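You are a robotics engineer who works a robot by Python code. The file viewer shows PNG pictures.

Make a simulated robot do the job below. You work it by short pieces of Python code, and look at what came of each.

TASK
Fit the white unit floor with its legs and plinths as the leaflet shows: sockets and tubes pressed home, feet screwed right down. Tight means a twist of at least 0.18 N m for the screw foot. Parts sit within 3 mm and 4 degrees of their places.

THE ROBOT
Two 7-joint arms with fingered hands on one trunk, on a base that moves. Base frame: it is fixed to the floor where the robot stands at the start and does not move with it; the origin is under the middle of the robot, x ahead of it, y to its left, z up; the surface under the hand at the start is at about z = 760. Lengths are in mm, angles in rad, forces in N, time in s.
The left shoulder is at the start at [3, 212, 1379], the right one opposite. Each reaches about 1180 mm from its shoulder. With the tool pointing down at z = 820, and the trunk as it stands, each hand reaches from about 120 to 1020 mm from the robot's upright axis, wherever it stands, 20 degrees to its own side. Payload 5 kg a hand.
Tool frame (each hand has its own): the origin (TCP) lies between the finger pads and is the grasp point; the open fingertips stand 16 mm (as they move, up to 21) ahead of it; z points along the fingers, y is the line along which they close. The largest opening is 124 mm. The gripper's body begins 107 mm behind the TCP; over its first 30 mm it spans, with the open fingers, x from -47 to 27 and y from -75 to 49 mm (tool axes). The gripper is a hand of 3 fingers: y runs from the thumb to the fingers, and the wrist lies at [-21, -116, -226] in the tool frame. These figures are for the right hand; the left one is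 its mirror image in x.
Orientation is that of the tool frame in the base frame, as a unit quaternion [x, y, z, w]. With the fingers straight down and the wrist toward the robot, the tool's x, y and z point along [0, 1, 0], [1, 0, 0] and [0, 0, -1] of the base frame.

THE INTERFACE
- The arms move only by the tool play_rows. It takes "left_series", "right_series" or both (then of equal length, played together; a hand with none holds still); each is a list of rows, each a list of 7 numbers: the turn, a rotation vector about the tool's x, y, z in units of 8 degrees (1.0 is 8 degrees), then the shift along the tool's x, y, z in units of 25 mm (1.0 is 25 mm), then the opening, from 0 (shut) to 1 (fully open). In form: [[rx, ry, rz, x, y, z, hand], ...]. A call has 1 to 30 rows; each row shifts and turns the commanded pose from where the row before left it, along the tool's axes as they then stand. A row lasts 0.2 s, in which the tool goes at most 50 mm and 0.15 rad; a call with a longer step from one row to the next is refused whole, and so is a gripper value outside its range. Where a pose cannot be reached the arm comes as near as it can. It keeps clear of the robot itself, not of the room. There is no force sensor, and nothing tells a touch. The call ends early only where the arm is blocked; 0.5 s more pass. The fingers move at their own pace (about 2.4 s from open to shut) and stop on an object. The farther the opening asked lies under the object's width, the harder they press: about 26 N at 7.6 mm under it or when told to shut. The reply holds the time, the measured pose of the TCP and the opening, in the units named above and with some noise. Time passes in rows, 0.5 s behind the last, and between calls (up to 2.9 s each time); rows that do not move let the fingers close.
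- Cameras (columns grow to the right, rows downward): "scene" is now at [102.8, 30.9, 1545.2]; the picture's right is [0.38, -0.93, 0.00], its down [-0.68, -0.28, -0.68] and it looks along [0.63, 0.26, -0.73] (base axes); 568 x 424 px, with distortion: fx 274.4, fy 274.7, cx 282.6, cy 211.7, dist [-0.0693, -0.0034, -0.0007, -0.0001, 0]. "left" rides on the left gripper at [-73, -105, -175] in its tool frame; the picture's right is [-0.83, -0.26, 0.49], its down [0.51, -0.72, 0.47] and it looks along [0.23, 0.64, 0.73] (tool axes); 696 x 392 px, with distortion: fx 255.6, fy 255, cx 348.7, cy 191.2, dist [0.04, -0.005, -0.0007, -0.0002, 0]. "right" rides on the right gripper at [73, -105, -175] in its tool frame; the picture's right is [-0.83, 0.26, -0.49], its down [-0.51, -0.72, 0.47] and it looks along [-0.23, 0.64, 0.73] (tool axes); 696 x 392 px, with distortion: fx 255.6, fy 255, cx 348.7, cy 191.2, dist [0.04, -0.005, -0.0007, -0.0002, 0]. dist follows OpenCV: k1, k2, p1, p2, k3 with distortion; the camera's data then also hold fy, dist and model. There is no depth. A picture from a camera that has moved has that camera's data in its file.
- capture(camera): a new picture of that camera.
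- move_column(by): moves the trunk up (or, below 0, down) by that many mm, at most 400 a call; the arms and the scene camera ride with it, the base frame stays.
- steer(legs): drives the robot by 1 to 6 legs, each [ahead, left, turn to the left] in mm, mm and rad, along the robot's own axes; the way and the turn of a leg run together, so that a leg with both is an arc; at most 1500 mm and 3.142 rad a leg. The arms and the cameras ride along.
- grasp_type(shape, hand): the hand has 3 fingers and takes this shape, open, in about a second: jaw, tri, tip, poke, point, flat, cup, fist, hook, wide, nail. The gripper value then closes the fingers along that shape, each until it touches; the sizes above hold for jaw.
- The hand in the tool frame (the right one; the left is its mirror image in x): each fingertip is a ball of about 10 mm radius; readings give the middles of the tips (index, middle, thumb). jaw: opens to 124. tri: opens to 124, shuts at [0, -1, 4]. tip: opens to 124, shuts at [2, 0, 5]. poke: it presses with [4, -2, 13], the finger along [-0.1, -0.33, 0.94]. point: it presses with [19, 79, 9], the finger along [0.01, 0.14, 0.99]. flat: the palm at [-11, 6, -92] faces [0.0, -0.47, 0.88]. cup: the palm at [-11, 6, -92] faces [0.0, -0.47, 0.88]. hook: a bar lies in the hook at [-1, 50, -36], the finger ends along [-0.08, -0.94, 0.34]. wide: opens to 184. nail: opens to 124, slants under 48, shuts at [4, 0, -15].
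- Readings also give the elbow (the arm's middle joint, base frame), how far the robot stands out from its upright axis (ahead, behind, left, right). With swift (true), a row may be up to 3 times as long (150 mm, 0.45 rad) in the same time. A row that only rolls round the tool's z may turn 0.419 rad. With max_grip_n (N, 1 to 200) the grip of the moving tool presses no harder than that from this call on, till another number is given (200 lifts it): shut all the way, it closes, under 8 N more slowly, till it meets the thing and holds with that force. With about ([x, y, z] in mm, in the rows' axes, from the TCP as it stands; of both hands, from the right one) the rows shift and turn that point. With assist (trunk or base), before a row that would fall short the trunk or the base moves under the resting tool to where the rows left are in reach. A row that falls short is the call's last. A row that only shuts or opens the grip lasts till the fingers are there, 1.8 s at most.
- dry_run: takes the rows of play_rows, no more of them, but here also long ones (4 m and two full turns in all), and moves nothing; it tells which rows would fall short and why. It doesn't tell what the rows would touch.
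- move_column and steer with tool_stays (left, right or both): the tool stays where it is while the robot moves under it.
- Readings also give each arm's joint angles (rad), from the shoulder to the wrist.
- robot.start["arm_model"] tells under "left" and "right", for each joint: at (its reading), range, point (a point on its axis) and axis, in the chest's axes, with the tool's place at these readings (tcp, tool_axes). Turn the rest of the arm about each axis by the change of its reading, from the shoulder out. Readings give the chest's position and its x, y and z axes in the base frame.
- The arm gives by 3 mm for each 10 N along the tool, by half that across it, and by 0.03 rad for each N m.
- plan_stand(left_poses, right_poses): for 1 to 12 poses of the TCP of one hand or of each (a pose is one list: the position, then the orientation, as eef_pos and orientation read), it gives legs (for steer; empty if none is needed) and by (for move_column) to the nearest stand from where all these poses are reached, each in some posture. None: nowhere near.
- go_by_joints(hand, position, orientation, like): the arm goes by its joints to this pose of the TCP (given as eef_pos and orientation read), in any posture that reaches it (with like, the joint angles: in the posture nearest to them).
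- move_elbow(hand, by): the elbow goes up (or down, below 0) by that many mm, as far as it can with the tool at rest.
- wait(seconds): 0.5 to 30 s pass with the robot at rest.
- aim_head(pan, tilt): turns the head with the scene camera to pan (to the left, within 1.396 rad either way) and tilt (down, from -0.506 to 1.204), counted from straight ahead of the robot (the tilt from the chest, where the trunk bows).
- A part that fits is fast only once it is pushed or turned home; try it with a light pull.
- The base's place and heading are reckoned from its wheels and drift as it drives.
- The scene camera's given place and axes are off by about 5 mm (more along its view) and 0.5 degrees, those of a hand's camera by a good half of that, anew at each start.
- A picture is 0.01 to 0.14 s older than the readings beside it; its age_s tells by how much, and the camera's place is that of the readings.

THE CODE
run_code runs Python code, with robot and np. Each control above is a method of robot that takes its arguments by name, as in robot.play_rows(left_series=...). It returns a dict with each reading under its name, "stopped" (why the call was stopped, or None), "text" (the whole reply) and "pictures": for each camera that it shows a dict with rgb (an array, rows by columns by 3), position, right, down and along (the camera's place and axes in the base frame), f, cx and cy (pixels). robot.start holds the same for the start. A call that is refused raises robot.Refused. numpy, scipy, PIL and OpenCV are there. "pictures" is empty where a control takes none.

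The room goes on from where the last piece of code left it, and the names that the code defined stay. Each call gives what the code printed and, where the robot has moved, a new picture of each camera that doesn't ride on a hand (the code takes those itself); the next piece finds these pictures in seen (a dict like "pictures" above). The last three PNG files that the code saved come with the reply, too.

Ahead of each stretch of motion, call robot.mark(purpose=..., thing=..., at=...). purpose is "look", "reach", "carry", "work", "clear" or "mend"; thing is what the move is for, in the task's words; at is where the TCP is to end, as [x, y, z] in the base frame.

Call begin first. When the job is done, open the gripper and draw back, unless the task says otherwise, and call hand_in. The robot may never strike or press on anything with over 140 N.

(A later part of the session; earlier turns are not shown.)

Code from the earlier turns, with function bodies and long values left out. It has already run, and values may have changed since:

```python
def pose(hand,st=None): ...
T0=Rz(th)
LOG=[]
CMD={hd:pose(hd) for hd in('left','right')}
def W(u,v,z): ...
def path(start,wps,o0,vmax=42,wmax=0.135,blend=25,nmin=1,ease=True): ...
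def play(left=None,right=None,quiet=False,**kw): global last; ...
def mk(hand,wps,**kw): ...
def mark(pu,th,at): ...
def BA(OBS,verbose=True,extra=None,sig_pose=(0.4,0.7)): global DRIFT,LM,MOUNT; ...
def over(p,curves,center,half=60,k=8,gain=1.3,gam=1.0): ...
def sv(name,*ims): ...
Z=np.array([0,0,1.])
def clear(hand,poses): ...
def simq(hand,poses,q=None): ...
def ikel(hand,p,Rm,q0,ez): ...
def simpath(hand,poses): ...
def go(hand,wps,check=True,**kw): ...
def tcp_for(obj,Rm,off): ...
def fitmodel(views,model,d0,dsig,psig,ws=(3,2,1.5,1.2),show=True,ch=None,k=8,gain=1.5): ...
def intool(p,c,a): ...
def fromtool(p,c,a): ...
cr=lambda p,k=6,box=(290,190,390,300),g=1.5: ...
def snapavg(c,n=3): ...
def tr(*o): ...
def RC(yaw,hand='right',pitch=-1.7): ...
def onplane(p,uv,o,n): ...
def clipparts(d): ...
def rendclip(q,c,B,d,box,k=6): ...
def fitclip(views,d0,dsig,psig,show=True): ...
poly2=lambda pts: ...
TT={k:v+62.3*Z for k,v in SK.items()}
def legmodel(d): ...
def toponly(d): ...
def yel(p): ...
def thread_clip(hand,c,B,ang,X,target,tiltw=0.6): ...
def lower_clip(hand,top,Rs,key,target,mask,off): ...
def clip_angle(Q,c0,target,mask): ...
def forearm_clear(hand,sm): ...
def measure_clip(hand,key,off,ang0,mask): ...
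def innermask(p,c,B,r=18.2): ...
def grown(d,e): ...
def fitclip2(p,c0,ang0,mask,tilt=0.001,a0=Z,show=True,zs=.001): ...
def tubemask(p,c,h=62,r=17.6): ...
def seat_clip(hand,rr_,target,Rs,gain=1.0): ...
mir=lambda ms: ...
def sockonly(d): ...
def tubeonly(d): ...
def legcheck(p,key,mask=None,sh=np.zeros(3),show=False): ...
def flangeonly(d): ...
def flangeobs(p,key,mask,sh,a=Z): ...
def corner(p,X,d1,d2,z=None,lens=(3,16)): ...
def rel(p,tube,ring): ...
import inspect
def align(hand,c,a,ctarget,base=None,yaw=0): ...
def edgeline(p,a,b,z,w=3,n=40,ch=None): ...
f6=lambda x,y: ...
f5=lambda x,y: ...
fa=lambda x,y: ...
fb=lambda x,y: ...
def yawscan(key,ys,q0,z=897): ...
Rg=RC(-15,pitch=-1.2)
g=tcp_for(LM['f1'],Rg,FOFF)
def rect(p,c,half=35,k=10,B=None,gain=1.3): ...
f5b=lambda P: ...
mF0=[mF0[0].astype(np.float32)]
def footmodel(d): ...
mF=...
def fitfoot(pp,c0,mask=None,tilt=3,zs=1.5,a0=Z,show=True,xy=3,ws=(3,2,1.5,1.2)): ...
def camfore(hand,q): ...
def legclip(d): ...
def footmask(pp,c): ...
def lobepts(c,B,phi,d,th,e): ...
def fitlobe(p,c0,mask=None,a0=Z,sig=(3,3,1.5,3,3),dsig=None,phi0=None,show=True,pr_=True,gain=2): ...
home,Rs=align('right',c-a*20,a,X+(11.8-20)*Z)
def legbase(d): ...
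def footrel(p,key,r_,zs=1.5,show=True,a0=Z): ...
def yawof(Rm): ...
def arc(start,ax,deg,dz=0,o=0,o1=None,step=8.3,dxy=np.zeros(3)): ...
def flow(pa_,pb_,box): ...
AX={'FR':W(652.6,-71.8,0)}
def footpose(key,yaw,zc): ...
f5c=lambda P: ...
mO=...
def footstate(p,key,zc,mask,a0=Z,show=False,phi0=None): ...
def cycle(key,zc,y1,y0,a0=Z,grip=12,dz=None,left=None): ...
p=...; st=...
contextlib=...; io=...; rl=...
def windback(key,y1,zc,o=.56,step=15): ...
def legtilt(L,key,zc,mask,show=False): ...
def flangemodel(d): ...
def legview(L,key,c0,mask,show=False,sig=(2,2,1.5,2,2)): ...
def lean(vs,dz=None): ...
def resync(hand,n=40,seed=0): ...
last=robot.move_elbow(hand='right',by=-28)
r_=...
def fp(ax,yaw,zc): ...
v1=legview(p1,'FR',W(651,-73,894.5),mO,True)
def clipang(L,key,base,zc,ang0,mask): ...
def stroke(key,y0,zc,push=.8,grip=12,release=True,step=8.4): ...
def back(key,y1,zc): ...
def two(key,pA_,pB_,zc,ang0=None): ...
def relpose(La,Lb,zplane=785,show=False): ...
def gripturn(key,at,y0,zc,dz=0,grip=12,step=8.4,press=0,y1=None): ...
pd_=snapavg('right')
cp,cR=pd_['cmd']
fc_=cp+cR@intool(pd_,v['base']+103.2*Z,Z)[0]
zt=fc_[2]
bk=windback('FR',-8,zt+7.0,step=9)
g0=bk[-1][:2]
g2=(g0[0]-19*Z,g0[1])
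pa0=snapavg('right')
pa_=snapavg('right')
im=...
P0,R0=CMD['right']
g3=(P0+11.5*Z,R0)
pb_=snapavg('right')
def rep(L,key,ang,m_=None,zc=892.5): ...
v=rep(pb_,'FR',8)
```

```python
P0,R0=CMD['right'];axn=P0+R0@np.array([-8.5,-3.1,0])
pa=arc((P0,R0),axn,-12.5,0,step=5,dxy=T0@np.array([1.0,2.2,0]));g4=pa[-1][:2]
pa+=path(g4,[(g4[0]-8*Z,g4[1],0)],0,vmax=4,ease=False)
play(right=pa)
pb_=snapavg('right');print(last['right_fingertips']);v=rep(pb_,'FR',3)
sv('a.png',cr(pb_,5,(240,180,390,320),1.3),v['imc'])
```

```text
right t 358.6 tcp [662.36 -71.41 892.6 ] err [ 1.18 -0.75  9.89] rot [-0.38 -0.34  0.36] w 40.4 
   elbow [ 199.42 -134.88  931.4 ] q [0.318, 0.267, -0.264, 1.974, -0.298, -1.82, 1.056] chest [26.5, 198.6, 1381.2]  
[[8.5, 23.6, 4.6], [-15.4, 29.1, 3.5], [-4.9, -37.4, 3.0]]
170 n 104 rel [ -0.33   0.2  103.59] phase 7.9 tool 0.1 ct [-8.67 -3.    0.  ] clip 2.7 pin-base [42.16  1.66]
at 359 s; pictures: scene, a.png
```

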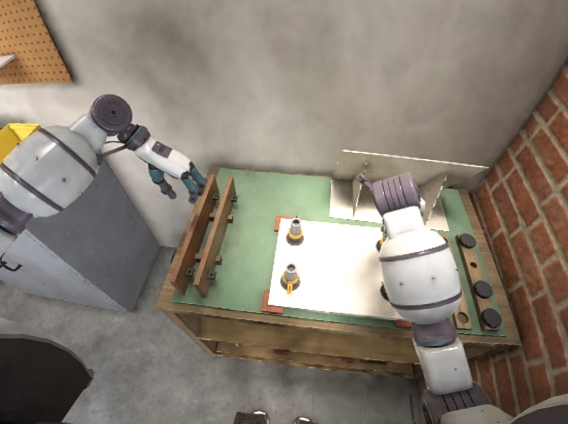

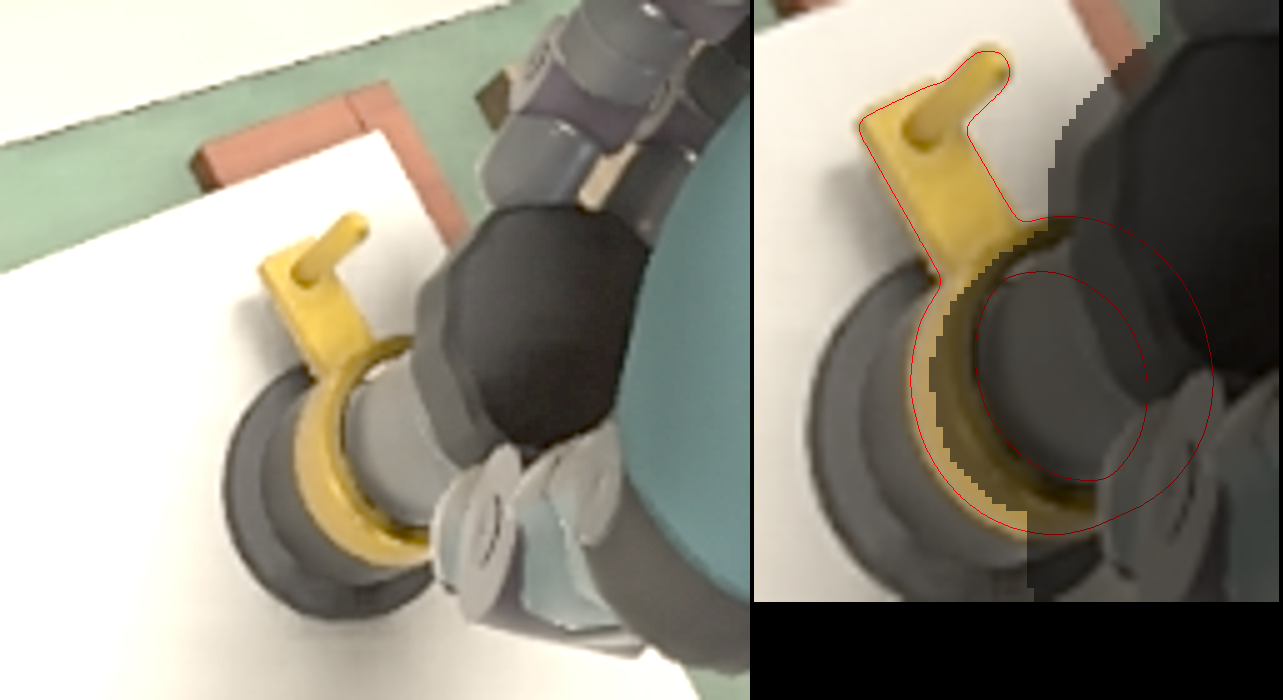

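```python
P0,R0=CMD['right']
mark("clear","screw foot",P0+45*Z)
play(right=[(P0+4*Z,R0,0),(P0+8.5*Z,R0,0),(P0+8.5*Z,R0,.58)],quiet=True)
p1=snapavg('right');v=rep(p1,'FR',1)
go('right',[(P0+50*Z,R0,.58)],vmax=25)
p2=snapavg('right');v2=rep(p2,'FR',1);pl_=snapavg('left',5)
sv('a.png',cr(p1,5,(240,180,390,320),1.3),cr(p2,5,(240,190,390,330),1.3));sv('b.png',over(pl_,[TT['FR'][None]],TT['FR']-30*Z,30,12,1.3,.7))
```

```text
171 n 136 rel [ -0.34   0.07 103.22] phase 7.4 tool 29.6 ct [-8.51 -2.98 -0.37] clip 2.6 pin-base [42.18  1.54]
sim: elbow v -134.0 -133.0 z 933.0 938.0 end elbow [ 217. -134.  938.] q [ 0.37  0.26 -0.25  2.02 -0.29 -1.91  1.02] err 0.0 stand 87.0
right t 361.5 tcp [660.43 -71.61 933.  ] err [-0.75 -0.95  0.29] rot [-0.14  0.08  0.36] w 69.9 
   elbow [ 218.46 -131.82  936.8 ] q [0.361, 0.262, -0.25, 2.025, -0.291, -1.908, 1.011] chest [27.3, 197.7, 1381.3]  
172 n 164 rel [ -0.32  -0.11 103.02] phase 7.9 tool 0.1 ct [-8.56 -1.78 40.62] clip 4.0 pin-base [42.06  1.91]
at 362 s; pictures: scene, a.png, b.png
```

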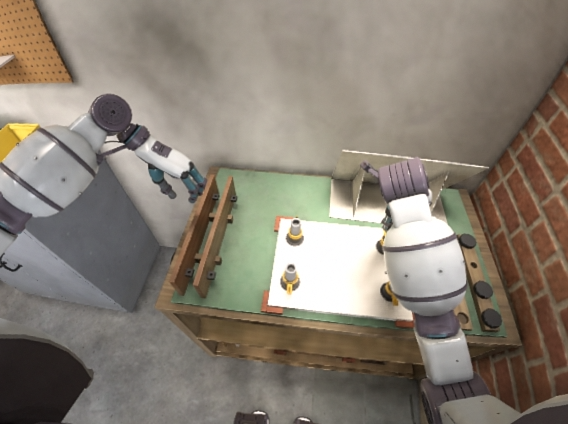

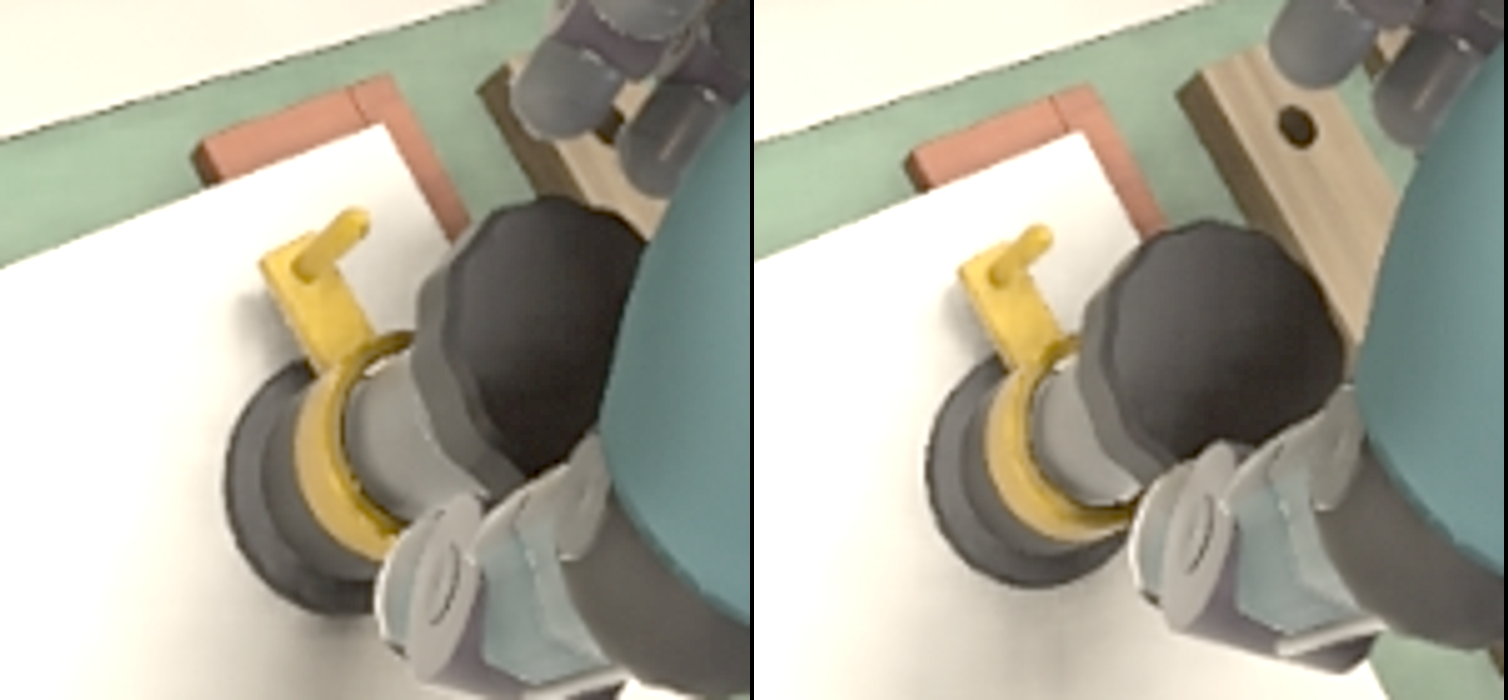

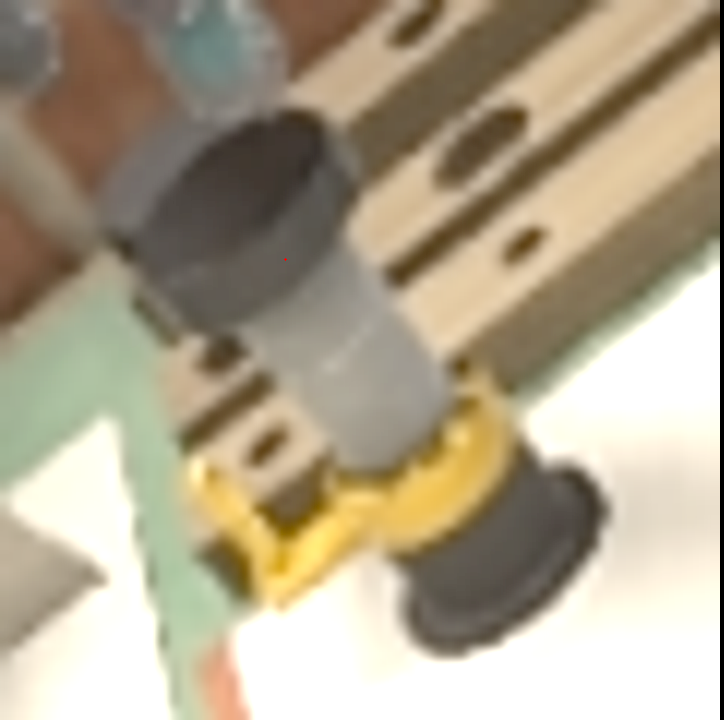

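```python
CMD['right']=resync('right',25)
def hoverfoot(k_,via=[]):
    global g,Rg,p,r_
    Rg=RC(-15,pitch=-1.2);g=tcp_for(LM[k_],Rg,[-5,-1.5,5.3])
    mark("reach","screw foot",g)
    go('right',via+[(g+75*Z+T0@np.array([0,25,0]),RC(-18,pitch=-1.2),.54),(g+34*Z,Rg,.53)],vmax=40,blend=25)
    p=snapavg('right');r_=fitlobe(p,LM[k_],mF0,sig=(3,3,.3,.2,.2));sv('a.png',cr(p,4,(240,180,400,330),1.3),r_['im'])
def pickfoot():
    global g,p,r_
    ct=r_['ct'];d=ct-np.array([-5,-1.5,5.3]);d[:2]-=r_['at'][:2]/r_['at'][2]*d[2]
    g=g+Rg@np.r_[d[:2],0];print('correction',d,g@T0)
    pa=mk('right',[(g,Rg,.53)],vmax=16)+[(g,Rg,0)];play(right=pa,max_grip_n=12)
hoverfoot('f0',[(W(690,-200,935),RC(-35,pitch=-1.2),.56)])
```

```text
right 25 shift [-1.24 -0.66  0.59] rot [-0.04 -0.07  0.2 ] res [0.18 0.21 0.28] per tip 0.34
sim: elbow v -311.0 -149.0 z 940.0 1008.0 end elbow [ 148. -311. 1008.] q [ 0.23  0.66  0.06  1.63  0.48 -1.12  0.27] err 0.0 stand 48.0
right t 363.8 tcp [ 708.98 -347.45  843.9 ] err [0.24 0.28 0.17] rot [ 0.2   0.11 -0.11] w 65.7 
   elbow [ 146.82 -316.67 1013.1 ] q [0.23, 0.668, 0.049, 1.632, 0.492, -1.119, 0.288] chest [27.4, 197.7, 1381.1]  
view 174 c [ 705.39 -352.82  803.93] tilt [ 0.28 -0.04] +- [0.12 0.1  0.25 0.16 0.15] n 142 167 | tool [-5.13 -3.   38.65] [0.16 1.4 ] phase world 15.7 tool 0.6
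at 364 s; pictures: scene, a.png
```

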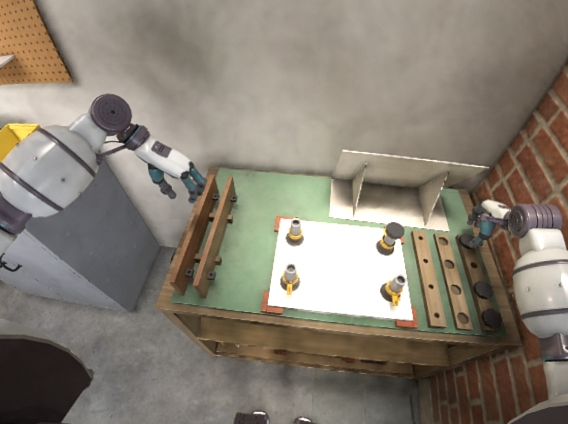

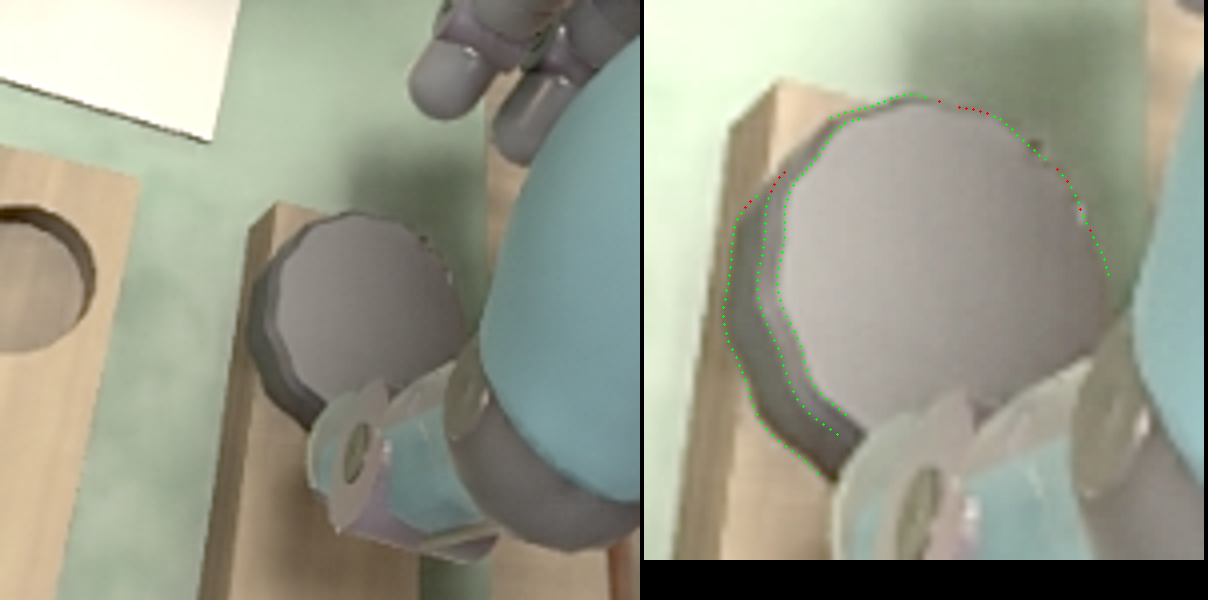

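```python
g=g-1.0*Z;pickfoot();print(last['right_fingertips'])
def window(key,q,y_start,zc=900,c=None):
    c=TT[key] if c is None else c;out=[]
    for ys in(np.arange(y_start,125,3.),np.arange(y_start,-100,-3.)):
        pa=[(*fp(c,y,zc),.56) for y in ys];sm=simq('right',pa,q);good=y_start
        for y,r,ps in zip(ys,sm,pa):
            cf=camfore('right',r[3:10])
            if r[8]<-1.915 or r[1]<-352 or (cf[0]>55 and cf[1]<77) or r[10]>.3 or clear('right',[ps])[0]<30: break
            good=y;el=r[:3]
        out.append((good,el.round()))
    return out
y1=80;Rm=RC(y1,pitch=-1.2);pm=tcp_for(TT['FL'],Rm,[31,14,44])
wps=[(g+34*Z,Rg,0),(g+105*Z+T0@np.array([-15,60,0]),RC(-10,pitch=-1.2),0),(W(675,-120,948),RC(5,pitch=-1.2),0),(W(675,80,945),RC(45,pitch=-1.2),0),(pm,Rm,0)]
pa=mk('right',wps[:1],vmax=14,ease=False);pa+=path(pa[-1][:2],wps[1:],0,vmax=40);sm=simpath('right',pa);print(len(pa),forearm_clear('right',sm).min(),camfore('right',sm[-1,3:10]))
print(window('FL',sm[-1,3:10],50))
```

```text
correction [-0.04 -0.68 33.35] [ 708.07 -347.59  808.72]
right t 366.4 tcp [ 707.84 -346.82  808.1 ] err [-0.23  0.77 -0.62] rot [ 0.1   0.04 -0.11] w 46.0 
   elbow [ 142.58 -307.56 1000.3 ] q [0.22, 0.644, 0.035, 1.583, 0.471, -1.059, 0.278] chest [27.0, 197.9, 1381.1]  
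[[8.2, 29.8, 5.6], [-16.0, 33.0, 3.3], [0.3, -33.4, 2.7]]
sim: elbow v -324.0 -175.0 z 999.0 1017.0 end elbow [ 335. -175. 1012.] q [ 0.68  0.38 -0.62  1.71  1.07 -1.42 -0.66] err 0.0 stand 46.0
21 92.0 (69, 82)
[(np.float64(86.0), array([ 321., -156.,  995.])), (np.float64(-52.0), array([220.,  94., 937.]))]
at 366 s; pictures: scene
```

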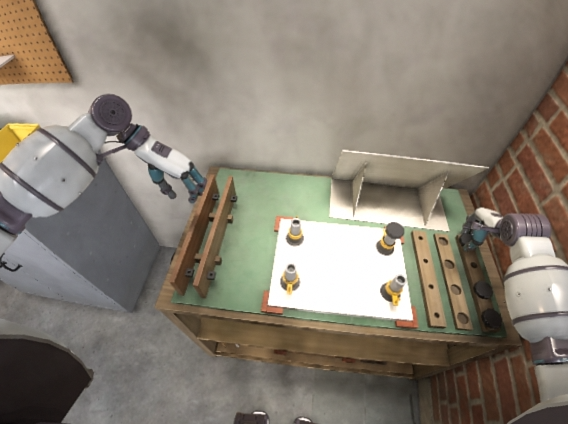

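```python
def window(key,q,y_start,zc=900,c=None,ymax=200):
    c=TT[key] if c is None else c;out=[]
    for ys in(np.arange(y_start,ymax,3.),np.arange(y_start,-100,-3.)):
        good=y_start;qq=q;el=np.zeros(3);why=''
        for y in ys:
            ps=(*fp(c,y,zc),.56);r=simq('right',[ps],qq)[0];qq=r[3:10];cf=camfore('right',qq)
            why='q6' if r[8]<-1.915 else 'wall' if r[1]<-352 else 'cam' if(cf[0]>55 and cf[1]<77) else 'reach' if r[10]>.3 else 'stand' if clear('right',[ps])[0]<30 else ''
            if why: break
            good=y;el=r[:3]
        out.append((float(good),el.round(),why))
    return out
for ez in(950,1000,1050,1100,1150,1200):
    q_,e=ikel('right',*fp(TT['FL'],50,900),sm[-1,3:10],ez);print(ez,round(e,1),window('FL',q_,50))
mark("carry","screw foot",TT['FL']+25*Z)
play(right=pa)
p=snapavg('right');print(last['right_fingertips'])
sv('a.png',cr(p,5,(220,180,400,330),1.3))
```

```text
950 0.0 [(83.0, array([ 310., -143.,  984.]), 'cam'), (-58.0, array([214., 122., 944.]), 'q6')]
1000 0.0 [(95.0, array([ 362., -199., 1045.]), 'cam'), (-37.0, array([260.,  -7., 939.]), 'q6')]
1050 0.0 [(104.0, array([ 399., -220., 1096.]), 'cam'), (-31.0, array([306., -77., 966.]), 'q6')]
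1100 0.0 [(110.0, array([ 426., -230., 1139.]), 'cam'), (-28.0, array([ 349., -124., 1004.]), 'q6')]
1150 0.0 [(119.0, array([ 453., -225., 1181.]), 'cam'), (-31.0, array([ 388., -145., 1044.]), 'q6')]
1200 0.0 [(128.0, array([ 476., -213., 1218.]), 'cam'), (-34.0, array([ 423., -156., 1086.]), 'q6')]
right t 371.1 tcp [676.31 198.26 921.6 ] err [0.37 0.63 0.  ] rot [-0.16  0.06  0.03] w 43.3 
   elbow [ 340.31 -183.45 1019.1 ] q [0.695, 0.396, -0.653, 1.716, 1.087, -1.396, -0.649] chest [27.2, 197.5, 1381.3]  
[[9.1, 28.8, 4.9], [-16.1, 32.7, 4.3], [0.7, -34.2, 3.5]]
at 371 s; pictures: scene, a.png
```

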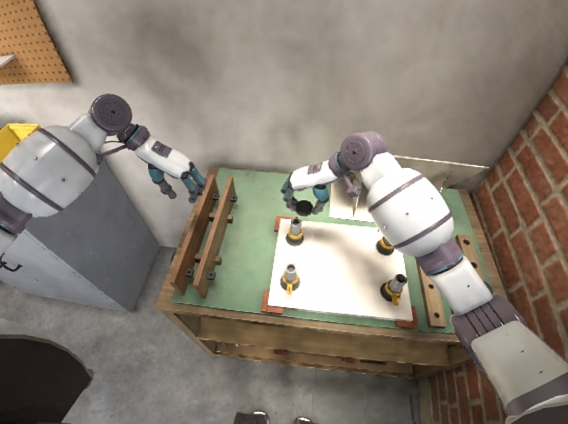

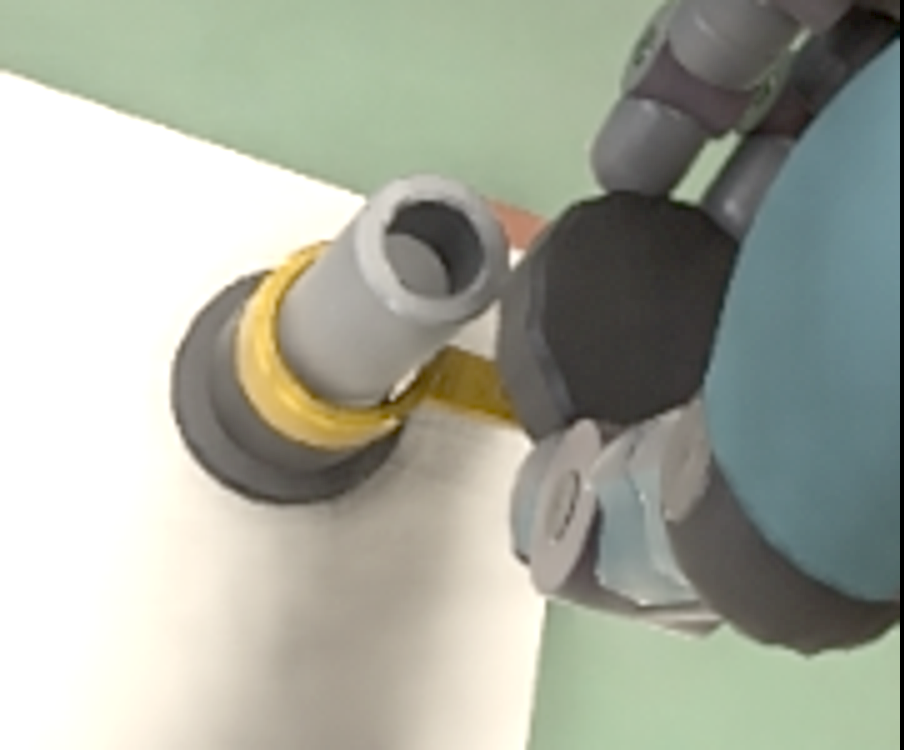

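```python
mF=[f5b([(385,560),(395,480),(470,415),(500,420),(570,405),(595,380),(620,260),(590,215),(610,160),(800,20),(800,750),(400,750)]).astype(np.float32),f5b([(480,180),(520,198),(580,195),(640,100),(520,60)]).astype(np.float32)]
def aimfoot(key,tsig=1.5):
    global r_,rl
    best=None
    for o in([-5,-3,4.5],[-5,0,4.5],[-6,1,4]):
        r=fitlobe(p,fromtool(p,np.array(o,float),Z)[0],mF,sig=(2,2,1,3,3),pr_=False)
        if best is None or r['n']>best['n']: best=r
    r_=fitlobe(p,best['c'],mF,sig=(2,2,1,3,3))
    d,rl,iml=fitmodel([(p,TT[key],[footmask(p,r_['c'])])],legclip,[62.3],np.array([.001]),np.array([4,4,.3,tsig,tsig]),k=6,gain=1,ws=(5,3,2,1.5,1.2))
    sv('a.png',r_['im'],*iml)
aimfoot('FL')
```

```text
view 175 c [681.65 197.21 917.81] tilt [-0.32  0.6 ] +- [0.31 0.45 0.85 0.38 0.51] n 90 99 | tool [-6.64 -0.18  4.15] [0.46 1.61] phase world 20.4 tool 0.3 
view 175 c [650.02 218.38 877.96] d [2.02 0.68 0.06 0.2  0.14] +- [0.09 0.15 0.26 0.08 0.09] n [46, 28, 25, 46, 14, 43] med 0.1
at 371 s; pictures: a.png
```

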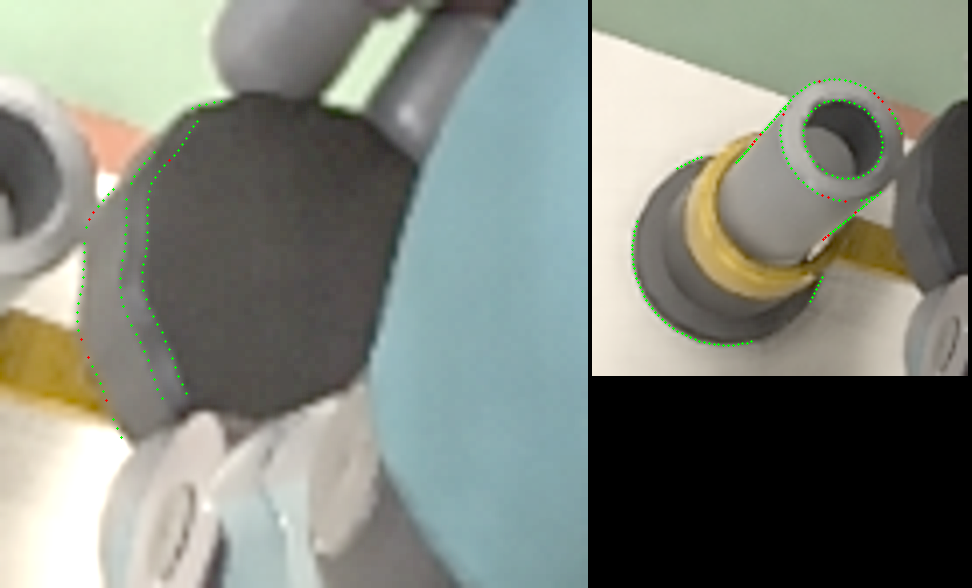

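```python
def setfoot(key):
    global home,Rs,p,st
    X=rl[0][0];c=r_['c'];a=Z+(r_['a']-Z)*.6;a/=np.linalg.norm(a)
    home,Rs=align('right',c-a*20,a,X+(11.8-20)*Z)
    pa=mk('right',[(home+22*Z,Rs,0)],vmax=18);pa+=path(pa[-1][:2],[(home+13.2*Z,Rs,0)],0,vmax=3,ease=False)
    play(right=pa);p=snapavg('right');st=legview(p,key,np.r_[TT[key][:2],905.6],mF,show=True)
    print('n',st['n'],'rel',st['rel']@T0,'at height 116.3:',(st['o']+st['dir']*(116.3-st['o'][2])/st['dir'][2])@T0,'tilt',np.degrees(st['a']@T0)[:2],'ct',st['ct'],'phase',st['phw'])
    sv('a.png',cr(p,4,(240,180,400,330),1.3),st['im'])
setfoot('FL')
```

```text
right t 372.9 tcp [644.3  219.33 911.  ] err [-0.03  0.56  4.24] rot [-0.05 -0.08 -0.08] w 43.6 
   elbow [ 322.91 -178.75 1000.2 ] q [0.642, 0.386, -0.663, 1.78, 1.04, -1.384, -0.607] chest [27.3, 196.2, 1381.3]  
n 104 rel [  0.78   0.46 116.93] at height 116.3: [  1.12   0.8  116.3 ] tilt [0.74 1.54] ct [-7.23  0.01  4.41] phase 20.422654086112203
at 373 s; pictures: scene, a.png
```

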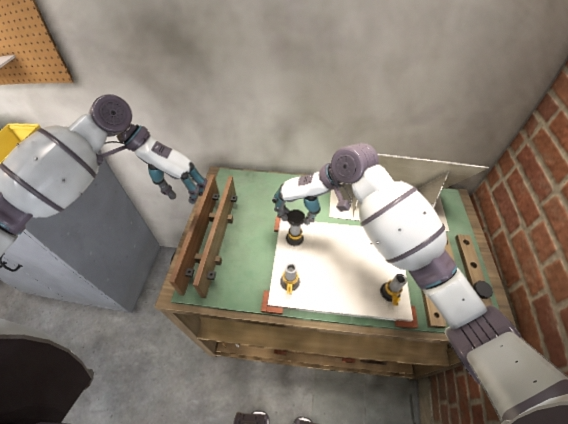

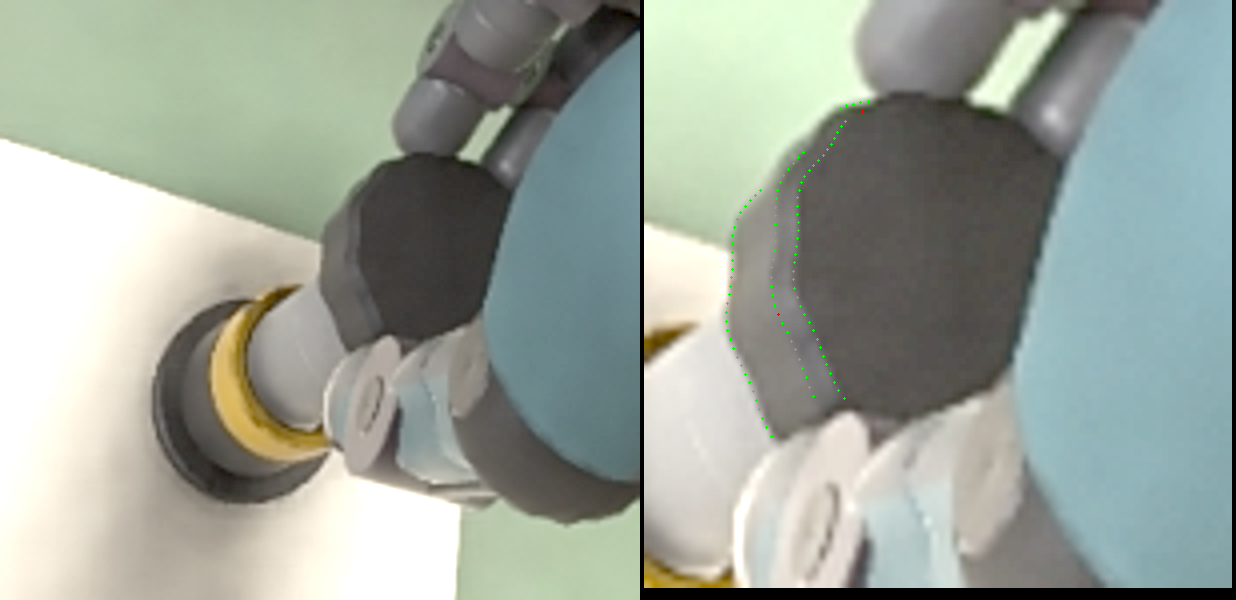

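```python
PITCH=3.25
def firststroke(key,st,push0):
    global p,v1,TURN,PH
    P0,R0=CMD['right'];axc=P0+R0@st['ct'];dxy=-np.r_[st['rel'][:2],0]*.7
    y1=yawof(R0);y0=window(key,np.array(last['right_joint angles']),round(y1),ymax=y1+1)[1][0]+2
    pa=arc((P0,R0),axc,y0-y1,0,step=8.4,dxy=dxy);AX[key]=np.r_[(axc+dxy)[:2],0]
    mark("work","screw foot",pa[-1][0]);play(right=pa);pa_=snapavg('right')
    e0=(pose('right')[0]-CMD['right'][0])[2];P0,R0=CMD['right'];up=push0-(y1-y0)/360*PITCH+3.0
    play(right=[(P0+up*.55*Z,R0,0),(P0+up*Z,R0,0)]);p=snapavg('right')
    for L in(pa_,p):
        v1=legview(L,key,np.r_[TT[key][:2],904.6],mF);print('n',v1['n'],'rel',v1['rel']@T0,'at 115.4:',(v1['o']+v1['dir']*(115.4-v1['o'][2])/v1['dir'][2])@T0,'ct',v1['ct'],'phase',round(v1['phw'],1))
    relpose(pa_,p);print('raised aim by',up,'foot px',flow(pa_,p,(322,228,342,260)))
    TURN=unwrap(st['phw'],v1['phw'],y1-y0);PH=v1['phw'];print('turned',TURN,'of',y1-y0)
    sv('a.png',cr(pa_,5,(240,180,390,320),1.3),cr(p,5,(240,180,390,320),1.3))
def unwrap(ph0,ph1,hand):
    d=(ph0-ph1)%30;return d+30*np.floor((hand+7-d)/30)
firststroke('FL',st,4.0)
```

```text
right t 376.5 tcp [656.68 222.21 909.1 ] err [ 0.85 -0.39  2.34] rot [ 0.19 -0.2   0.02] w 43.5 
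   elbow [265.16  14.1  939.1 ] q [0.475, -0.017, -0.688, 1.813, -0.492, -1.957, 1.222] chest [27.4, 196.2, 1381.6]  
right t 377.3 tcp [656.57 220.31 910.  ] err [ 0.75 -2.29 -2.64] rot [0.11 0.02 0.02] w 43.2 
   elbow [265.16  14.1  939.1 ] q [0.476, -0.017, -0.688, 1.819, -0.494, -1.962, 1.216] chest [28.6, 197.6, 1381.8]  
n 95 rel [  1.6    0.43 115.43] at 115.4: [  1.61   0.4  115.4 ] ct [-7.83  0.75  4.98] phase 18.0
n 93 rel [  1.43  -0.02 115.17] at 115.4: [  1.4    0.15 115.4 ] ct [-7.66  0.79  5.68] phase 17.5
177 178 turn [-0.16  0.1   0.05] shift [-0.21 -0.33  0.34] sd [0.   0.04] n 72 med 0.09
raised aim by 5.880610008542829 foot px [-0.42 -0.06]
turned 122.8953427386539 of 123.99396828448671
at 377 s; pictures: scene, a.png
```

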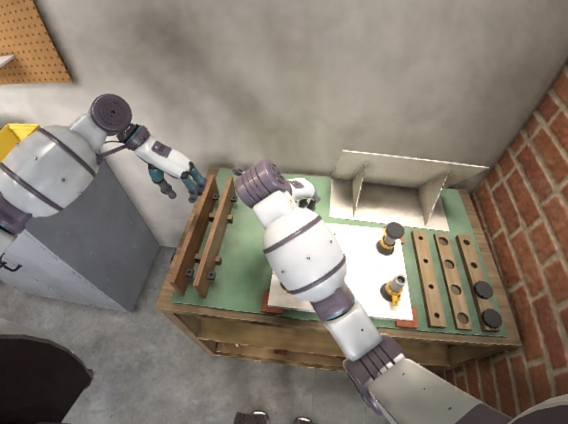

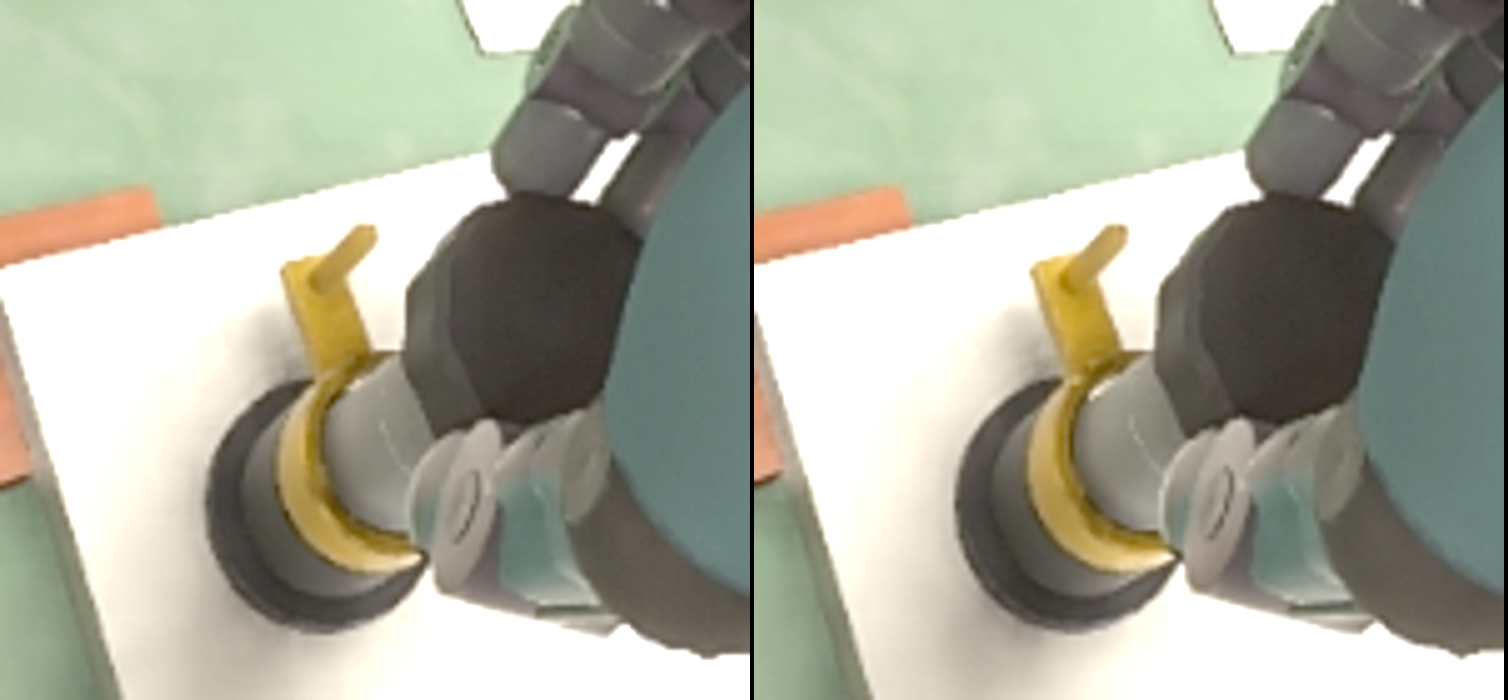

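```python
BIAS=np.array([-.7,1.0,0]);GO=np.array([-4.3,-0.7,0.])
src=inspect.getsource(window).replace('r[8]<-1.915','r[8]<Q6');exec(src);Q6=-1.88
OP=.55
def measure(key,p1,p2,hgt,ang0):
    c0=np.r_[TT[key][:2],789.3+hgt];vs=[legview(L,key,c0,mO) for L in(p1,p2)]
    with contextlib.redirect_stdout(io.StringIO()): x=lean(vs)
    ft=[L['cmd'][0]+L['cmd'][1]@(intool(L,v['base']+x,Z)[0]-BIAS) for v,L in zip(vs,(p1,p2))]
    ca=[clipang(L,key,v['base'],c0[2],ang0,mO)[0][2] for v,L in zip(vs,(p1,p2)) if tabseen(L,ang0)]
    return x,ft,vs,ca
def tabseen(L,ang): return abs((ang-yawof(L['cmd'][1])-100+180)%360-180)<68
def rewind(key,zc,ymax=200):
    q=np.array(last['right_joint angles']);yn=yawof(CMD['right'][1])
    y1=min(window(key,q,round(yn)+30,ymax=ymax)[0][0]-3,ymax)
    pa=windback(key,y1,zc,o=OP);sm=simq('right',pa);assert sm[:,10].max()<.5 and clear('right',pa).min()>25
    play(right=pa,swift=True,quiet=True);assert not last['stopped']
def runstroke(key,ft2,maxturn,zc):
    y1=yawof(CMD['right'][1]);q=np.array(last['right_joint angles'])
    y0=max(window(key,q,round(y1),ymax=y1+1)[1][0],y1-maxturn)
    g0=fp(ft2,y1,zc);pa=[(*g0,OP)] if np.linalg.norm(g0[0]-CMD['right'][0])>1.3 else [];g0=g0 if pa else CMD['right'];pa+=[(*g0,0)]
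    axc=g0[0]+g0[1]@GO;dxy=np.r_[(AX[key]-axc)[:2],0]
    a_=arc(g0,axc,y0-y1,(y0-y1)/360*PITCH,step=8.45,dxy=dxy);n=len(a_)
    a_=[(P-Z*1.5*min(1,(i+1)/2,(n-1-i)/1.5),R,o) for i,(P,R,o) in enumerate(a_)]
    pa+=a_+[(*a_[-1][:2],OP)];sm=simq('right',pa);assert sm[:,10].max()<.5
    play(right=pa,max_grip_n=8,quiet=True);assert not last['stopped'];return y1-y0
def status(key,ang0,hand):
    global TURN,PH,FT,CLIP,HGT
    pred=116.5-13.3*(TURN+hand)/1420
    x,ft,vs,ca=measure(key,p1,p2,pred,CLIP)
    ph=vs[1]['phw'];d=unwrap(PH,ph,hand);TURN+=d;PH=ph;HGT=pred;FT=ft[1]
    up=np.mean(ft,0)-np.r_[x[:2],0];AX[key]=np.r_[(AX[key]+.6*(up-AX[key]))[:2],0]
    if ca: CLIP=float(np.mean(ca))
    print('t %.0f turn %.0f (%.1f of %.1f)'%(last['clock'],TURN,d,hand),'lean',(x@T0)[:2],'h %.1f pred %.1f'%(x[2],pred),'n',[int(v['n']) for v in vs],'ph %.1f %.1f'%(vs[0]['phw'],ph),'clip',np.round(ca,1),'ft',(ft[0]@T0).round(1),(ft[1]@T0).round(1),'q6',p1['st']['right_joint angles'][5],'yaw %.0f %.0f'%(yawof(p1['cmd'][1]),yawof(p2['cmd'][1])),'el v %.0f'%(np.array(last['right_elbow'])@T0)[1])
    return np.hypot(*x[:2])<3.2 and abs(CLIP-ang0)<25 and min(v['n'] for v in vs)>100 and hand-d<14 and p1['st']['right_joint angles'][5]>-1.995
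P0,R0=CMD['right'];play(right=[(P0-2.6*Z,R0,0),(P0-2.6*Z,R0,OP)],quiet=True);p1=snapavg('right')
rewind('FL',905.0);p2=snapavg('right');CLIP=1.0
print(status('FL',1,0))
```

```text
t 382 turn 122 (-0.4 of 0.0) lean [1.31 0.67] h 116.3 pred 115.3 n [140, 148] ph 17.5 17.9 clip [-3.1] ft [650.7 217.4 906.2] [651.3 218.4 905.2] q6 -1.96 yaw -44 91 el v -213
True
at 382 s; pictures: scene
```

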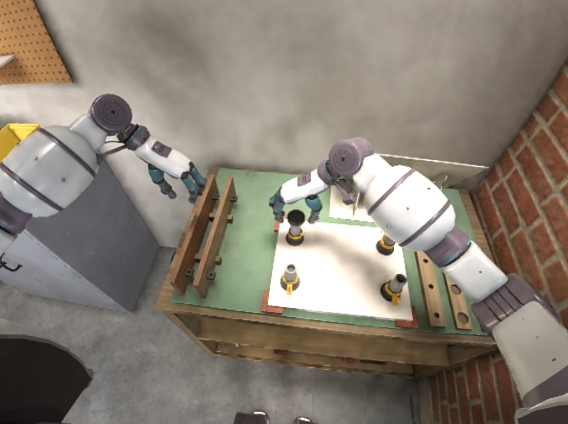

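```python
def run(key,ang0,n,goal=1375):
    global p1,p2
    for i in range(n):
        left_=goal-TURN
        if left_<25: break
        k=np.ceil(left_/132);hand=runstroke(key,FT,left_/k+1.5,FT[2]+.2);p1=snapavg('right')
        lastone=goal-TURN-hand<25
        if lastone: rewind(key,FT[2]-hand/360*PITCH+7,ymax=YFIN[key])
        else: rewind(key,FT[2]-hand/360*PITCH+.2)
        p2=snapavg('right')
        if not status(key,ang0,hand): print('CHECK');break
    sv('a.png',cr(p1,5,(240,180,390,320),1.3),cr(p2,5,(240,180,390,320),1.3))
YFIN={'FL':35,'NL':85,'NR':65}
run('FL',1,3)
```

```text
t 390 turn 244 (121.9 of 123.0) lean [-0.38  0.07] h 114.9 pred 114.2 n [133, 152] ph 16.0 16.1 clip [] ft [649.  217.5 904.3] [648.3 216.3 905.1] q6 -1.887 yaw -32 94 el v -214
t 398 turn 365 (121.0 of 123.0) lean [0.14 0.07] h 113.6 pred 113.1 n [143, 147] ph 14.8 15.1 clip [] ft [649.1 216.7 903.9] [649.7 215.9 904.1] q6 -1.864 yaw -29 94 el v -216
t 406 turn 487 (122.0 of 123.0) lean [-0.58 -0.53] h 112.3 pred 111.9 n [139, 149] ph 13.7 13.1 clip [] ft [648.3 216.3 903. ] [648.1 215.  903.8] q6 -1.869 yaw -29 94 el v -221
at 406 s; pictures: scene, a.png
```

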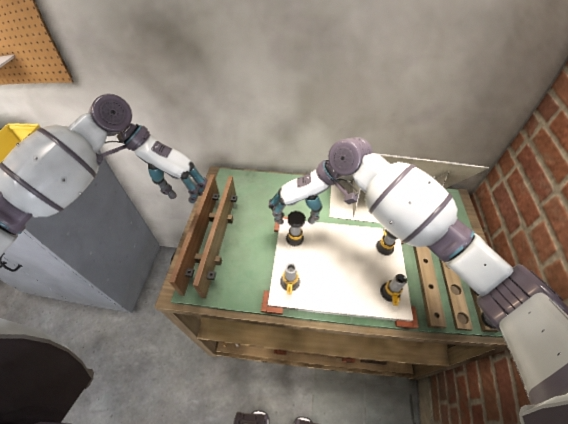

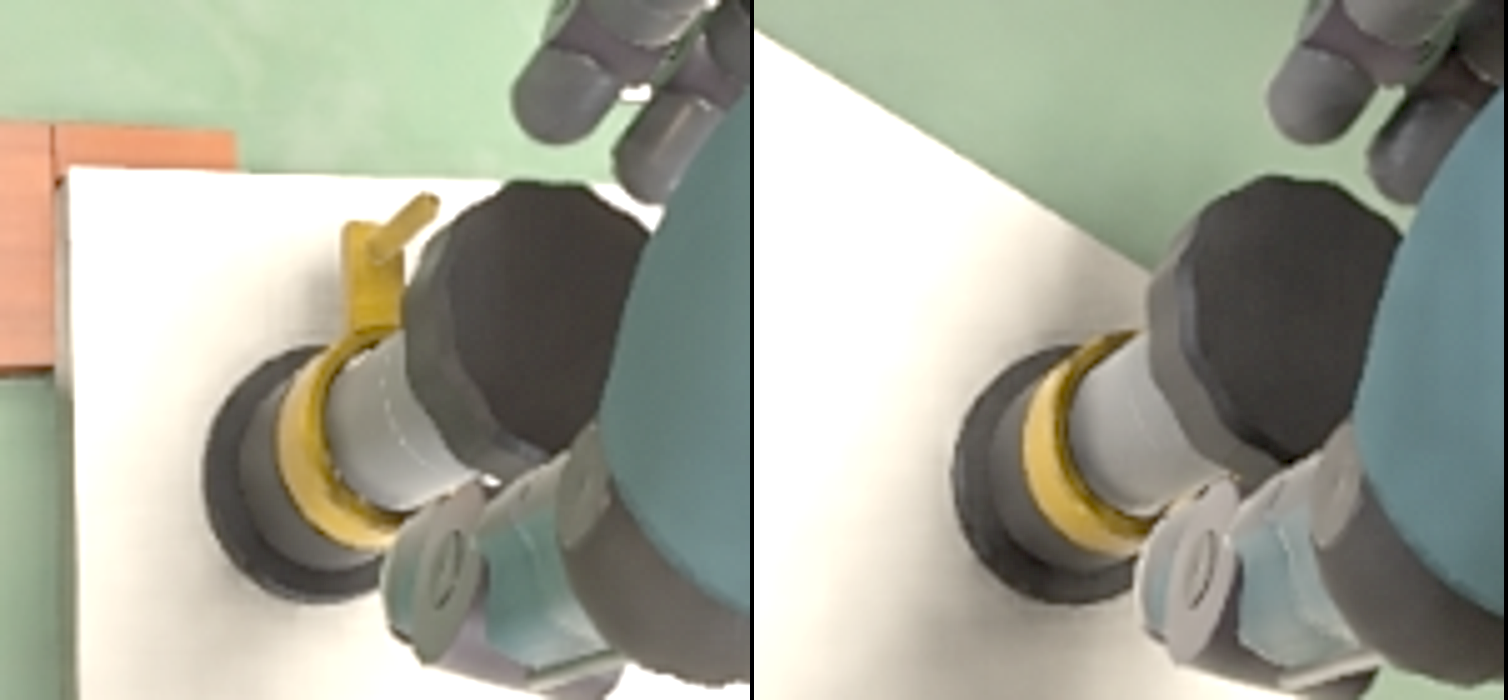

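```python
def tabseen(L,ang): return abs((ang-yawof(L['cmd'][1])-95+180)%360-180)<73
for L in LOG[177:]:
    if L['cam']=='right' and yawof(L['cmd'][1])<0: rep(L,'FL',-2,zc=904)
PITCH=4.0;Q6=-1.915;H0=116.3+122/90
exec(inspect.getsource(status).replace('pred=116.5-13.3*(TURN+hand)/1420','pred=H0-(TURN+hand-1.5)/90'))
run('FL',1,4,goal=1215)
```

```text
177 n 96 rel [  1.66   0.26 115.18] phase 17.8 tool 2.0 ct [-7.91  0.9   5.24] clip -3.1 pin-base [43.   -2.58]
178 n 93 rel [  1.46  -0.09 115.05] phase 17.3 tool 1.4 ct [-7.69  0.86  5.8 ] clip -2.9 pin-base [42.87 -2.43]
179 n 140 rel [  1.26  -0.08 115.25] phase 17.5 tool 1.7 ct [-8.56  1.27  4.95] clip -3.0 pin-base [42.76 -2.58]
181 n 133 rel [ -0.45  -0.08 114.64] phase 16.0 tool 18.1 ct [-5.59 -0.84 -0.15] clip -4.0 pin-base [42.24 -3.64]
183 n 141 rel [  0.05  -0.18 113.25] phase 14.8 tool 13.9 ct [-5.76  0.2   0.7 ] clip -5.3 pin-base [41.73 -5.92]
185 n 137 rel [ -0.81  -0.39 112.58] phase 13.8 tool 13.0 ct [-5.74 -0.75 -0.12] clip -6.2 pin-base [41.5  -6.83]
t 414 turn 609 (121.3 of 122.8) lean [ 0.16 -0.15] h 111.6 pred 110.9 n [148, 141] ph 12.0 11.8 clip [-6.7] ft [649.3 216.1 901.9] [648.8 216.4 902.6] q6 -1.869 yaw -29 97 el v -222
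t 422 turn 730 (121.4 of 122.8) lean [-0.19  0.24] h 110.1 pred 109.5 n [143, 144] ph 10.5 10.4 clip [] ft [648.6 216.1 901.6] [648.5 216.6 901. ] q6 -1.843 yaw -26 97 el v -223
t 430 turn 852 (122.1 of 122.7) lean [0.02 0.32] h 109.3 pred 108.2 n [146, 141] ph 8.3 8.3 clip [] ft [649.  215.8 900.5] [648.9 215.1 899.9] q6 -1.845 yaw -26 97 el v -226
t 438 turn 970 (118.1 of 122.5) lean [-0.43  0.54] h 107.9 pred 106.8 n [145, 142] ph 10.6 10.2 clip [] ft [648.4 216.  899.5] [648.4 215.4 900.2] q6 -1.843 yaw -25 98 el v -230
at 438 s; pictures: scene, a.png
```

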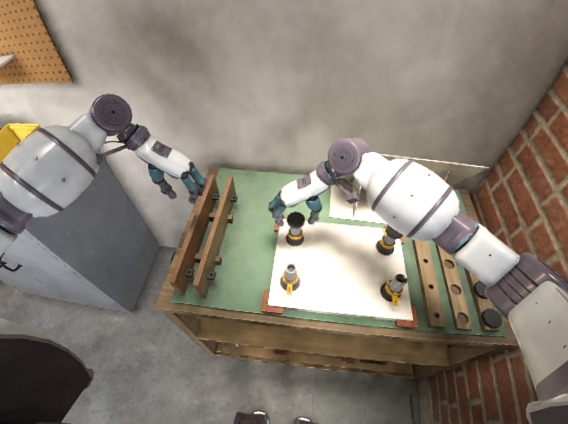

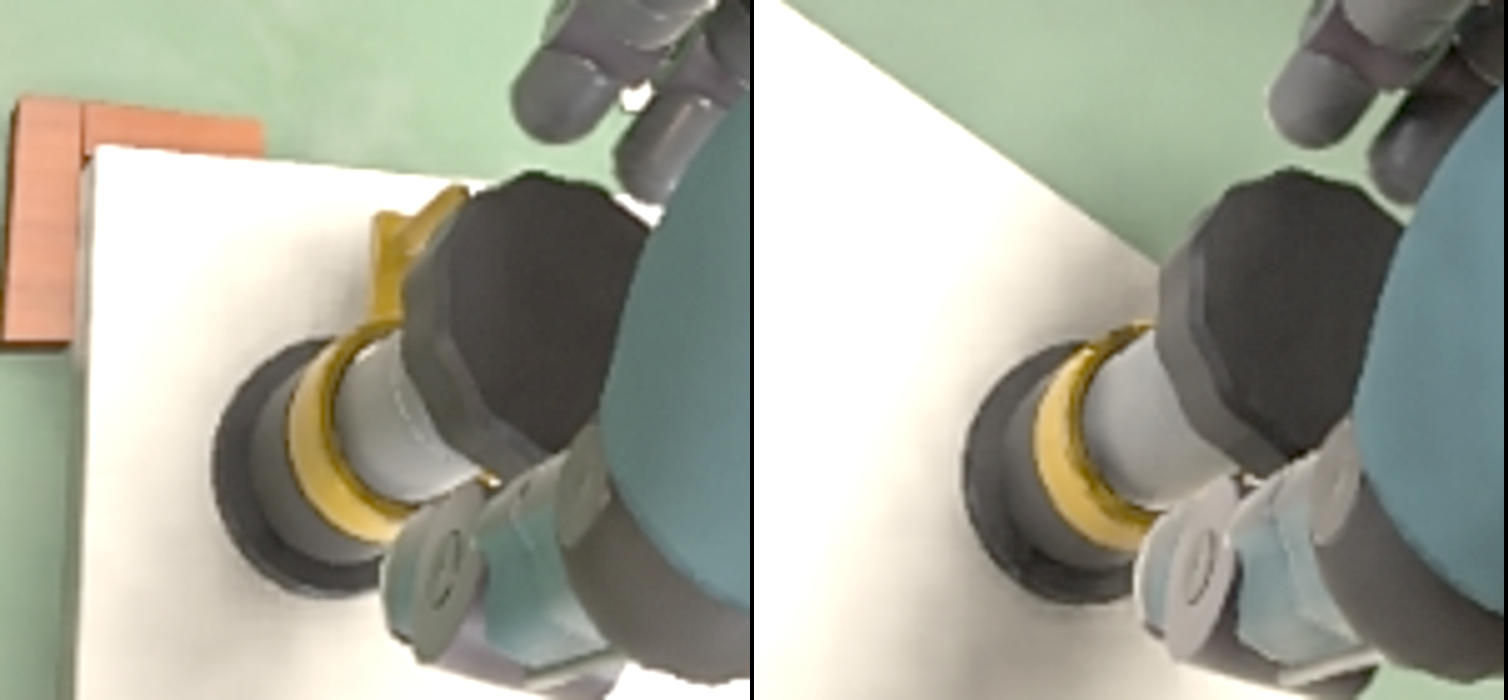

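```python
PITCH=3.5;H0=117.25
exec(src_st:='''def status(key,ang0,hand):
    global TURN,PH,FT,CLIP,HGT
    pred=H0-(TURN+hand-1.5)*PITCH/360
    x,ft,vs,ca=measure(key,p1,p2,pred,CLIP)
    ph=vs[1]['phw'];d=unwrap(PH,ph,hand);TURN+=d;PH=ph;HGT=pred;FT=ft[1]
    up=np.mean(ft,0)-np.r_[x[:2],0];AX[key]=np.r_[(AX[key]+.6*(up-AX[key]))[:2],0]
    if ca: CLIP=float(np.mean(ca))
    print('t %.0f turn %.0f (%.1f of %.1f)'%(last['clock'],TURN,d,hand),'lean',(x@T0)[:2],'h %.1f pred %.1f'%(x[2],pred),'n',[int(v['n']) for v in vs],'ph %.1f %.1f'%(vs[0]['phw'],ph),'clip',np.round(ca,1),'ft',(ft[0]@T0).round(1),(ft[1]@T0).round(1),'q6',p1['st']['right_joint angles'][5],'yaw %.0f %.0f'%(yawof(p1['cmd'][1]),yawof(p2['cmd'][1])),'el v %.0f'%(np.array(last['right_elbow'])@T0)[1])
    return np.hypot(*x[:2])<3.2 and abs((CLIP-ang0+180)%360-180)<25 and min(v['n'] for v in vs)>100 and hand-d<14 and p1['st']['right_joint angles'][5]>-1.995
''')
YFIN['FL']=50
run('FL',1,3,goal=1362)
```

```text
t 447 turn 1099 (128.5 of 129.0) lean [-0.46 -0.59] h 106.5 pred 106.6 n [146, 143] ph 1.6 1.7 clip [-8.8] ft [648.9 214.6 898.1] [648.8 214.4 898.3] q6 -1.902 yaw -31 101 el v -226
t 456 turn 1229 (130.6 of 132.0) lean [-0.6  -0.37] h 105.0 pred 105.3 n [135, 149] ph 20.2 21.1 clip [-9.8] ft [648.3 215.9 898.5] [649.2 215.2 898.1] q6 -1.902 yaw -31 101 el v -233
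t 462 turn 1296 (66.4 of 67.9) lean [-0.03 -0.33] h 104.9 pred 104.7 n [137, 137] ph 14.2 14.8 clip [] ft [649.8 215.1 896.7] [648.6 214.4 898.2] q6 -1.237 yaw 33 102 el v -231
at 462 s; pictures: scene, a.png
```

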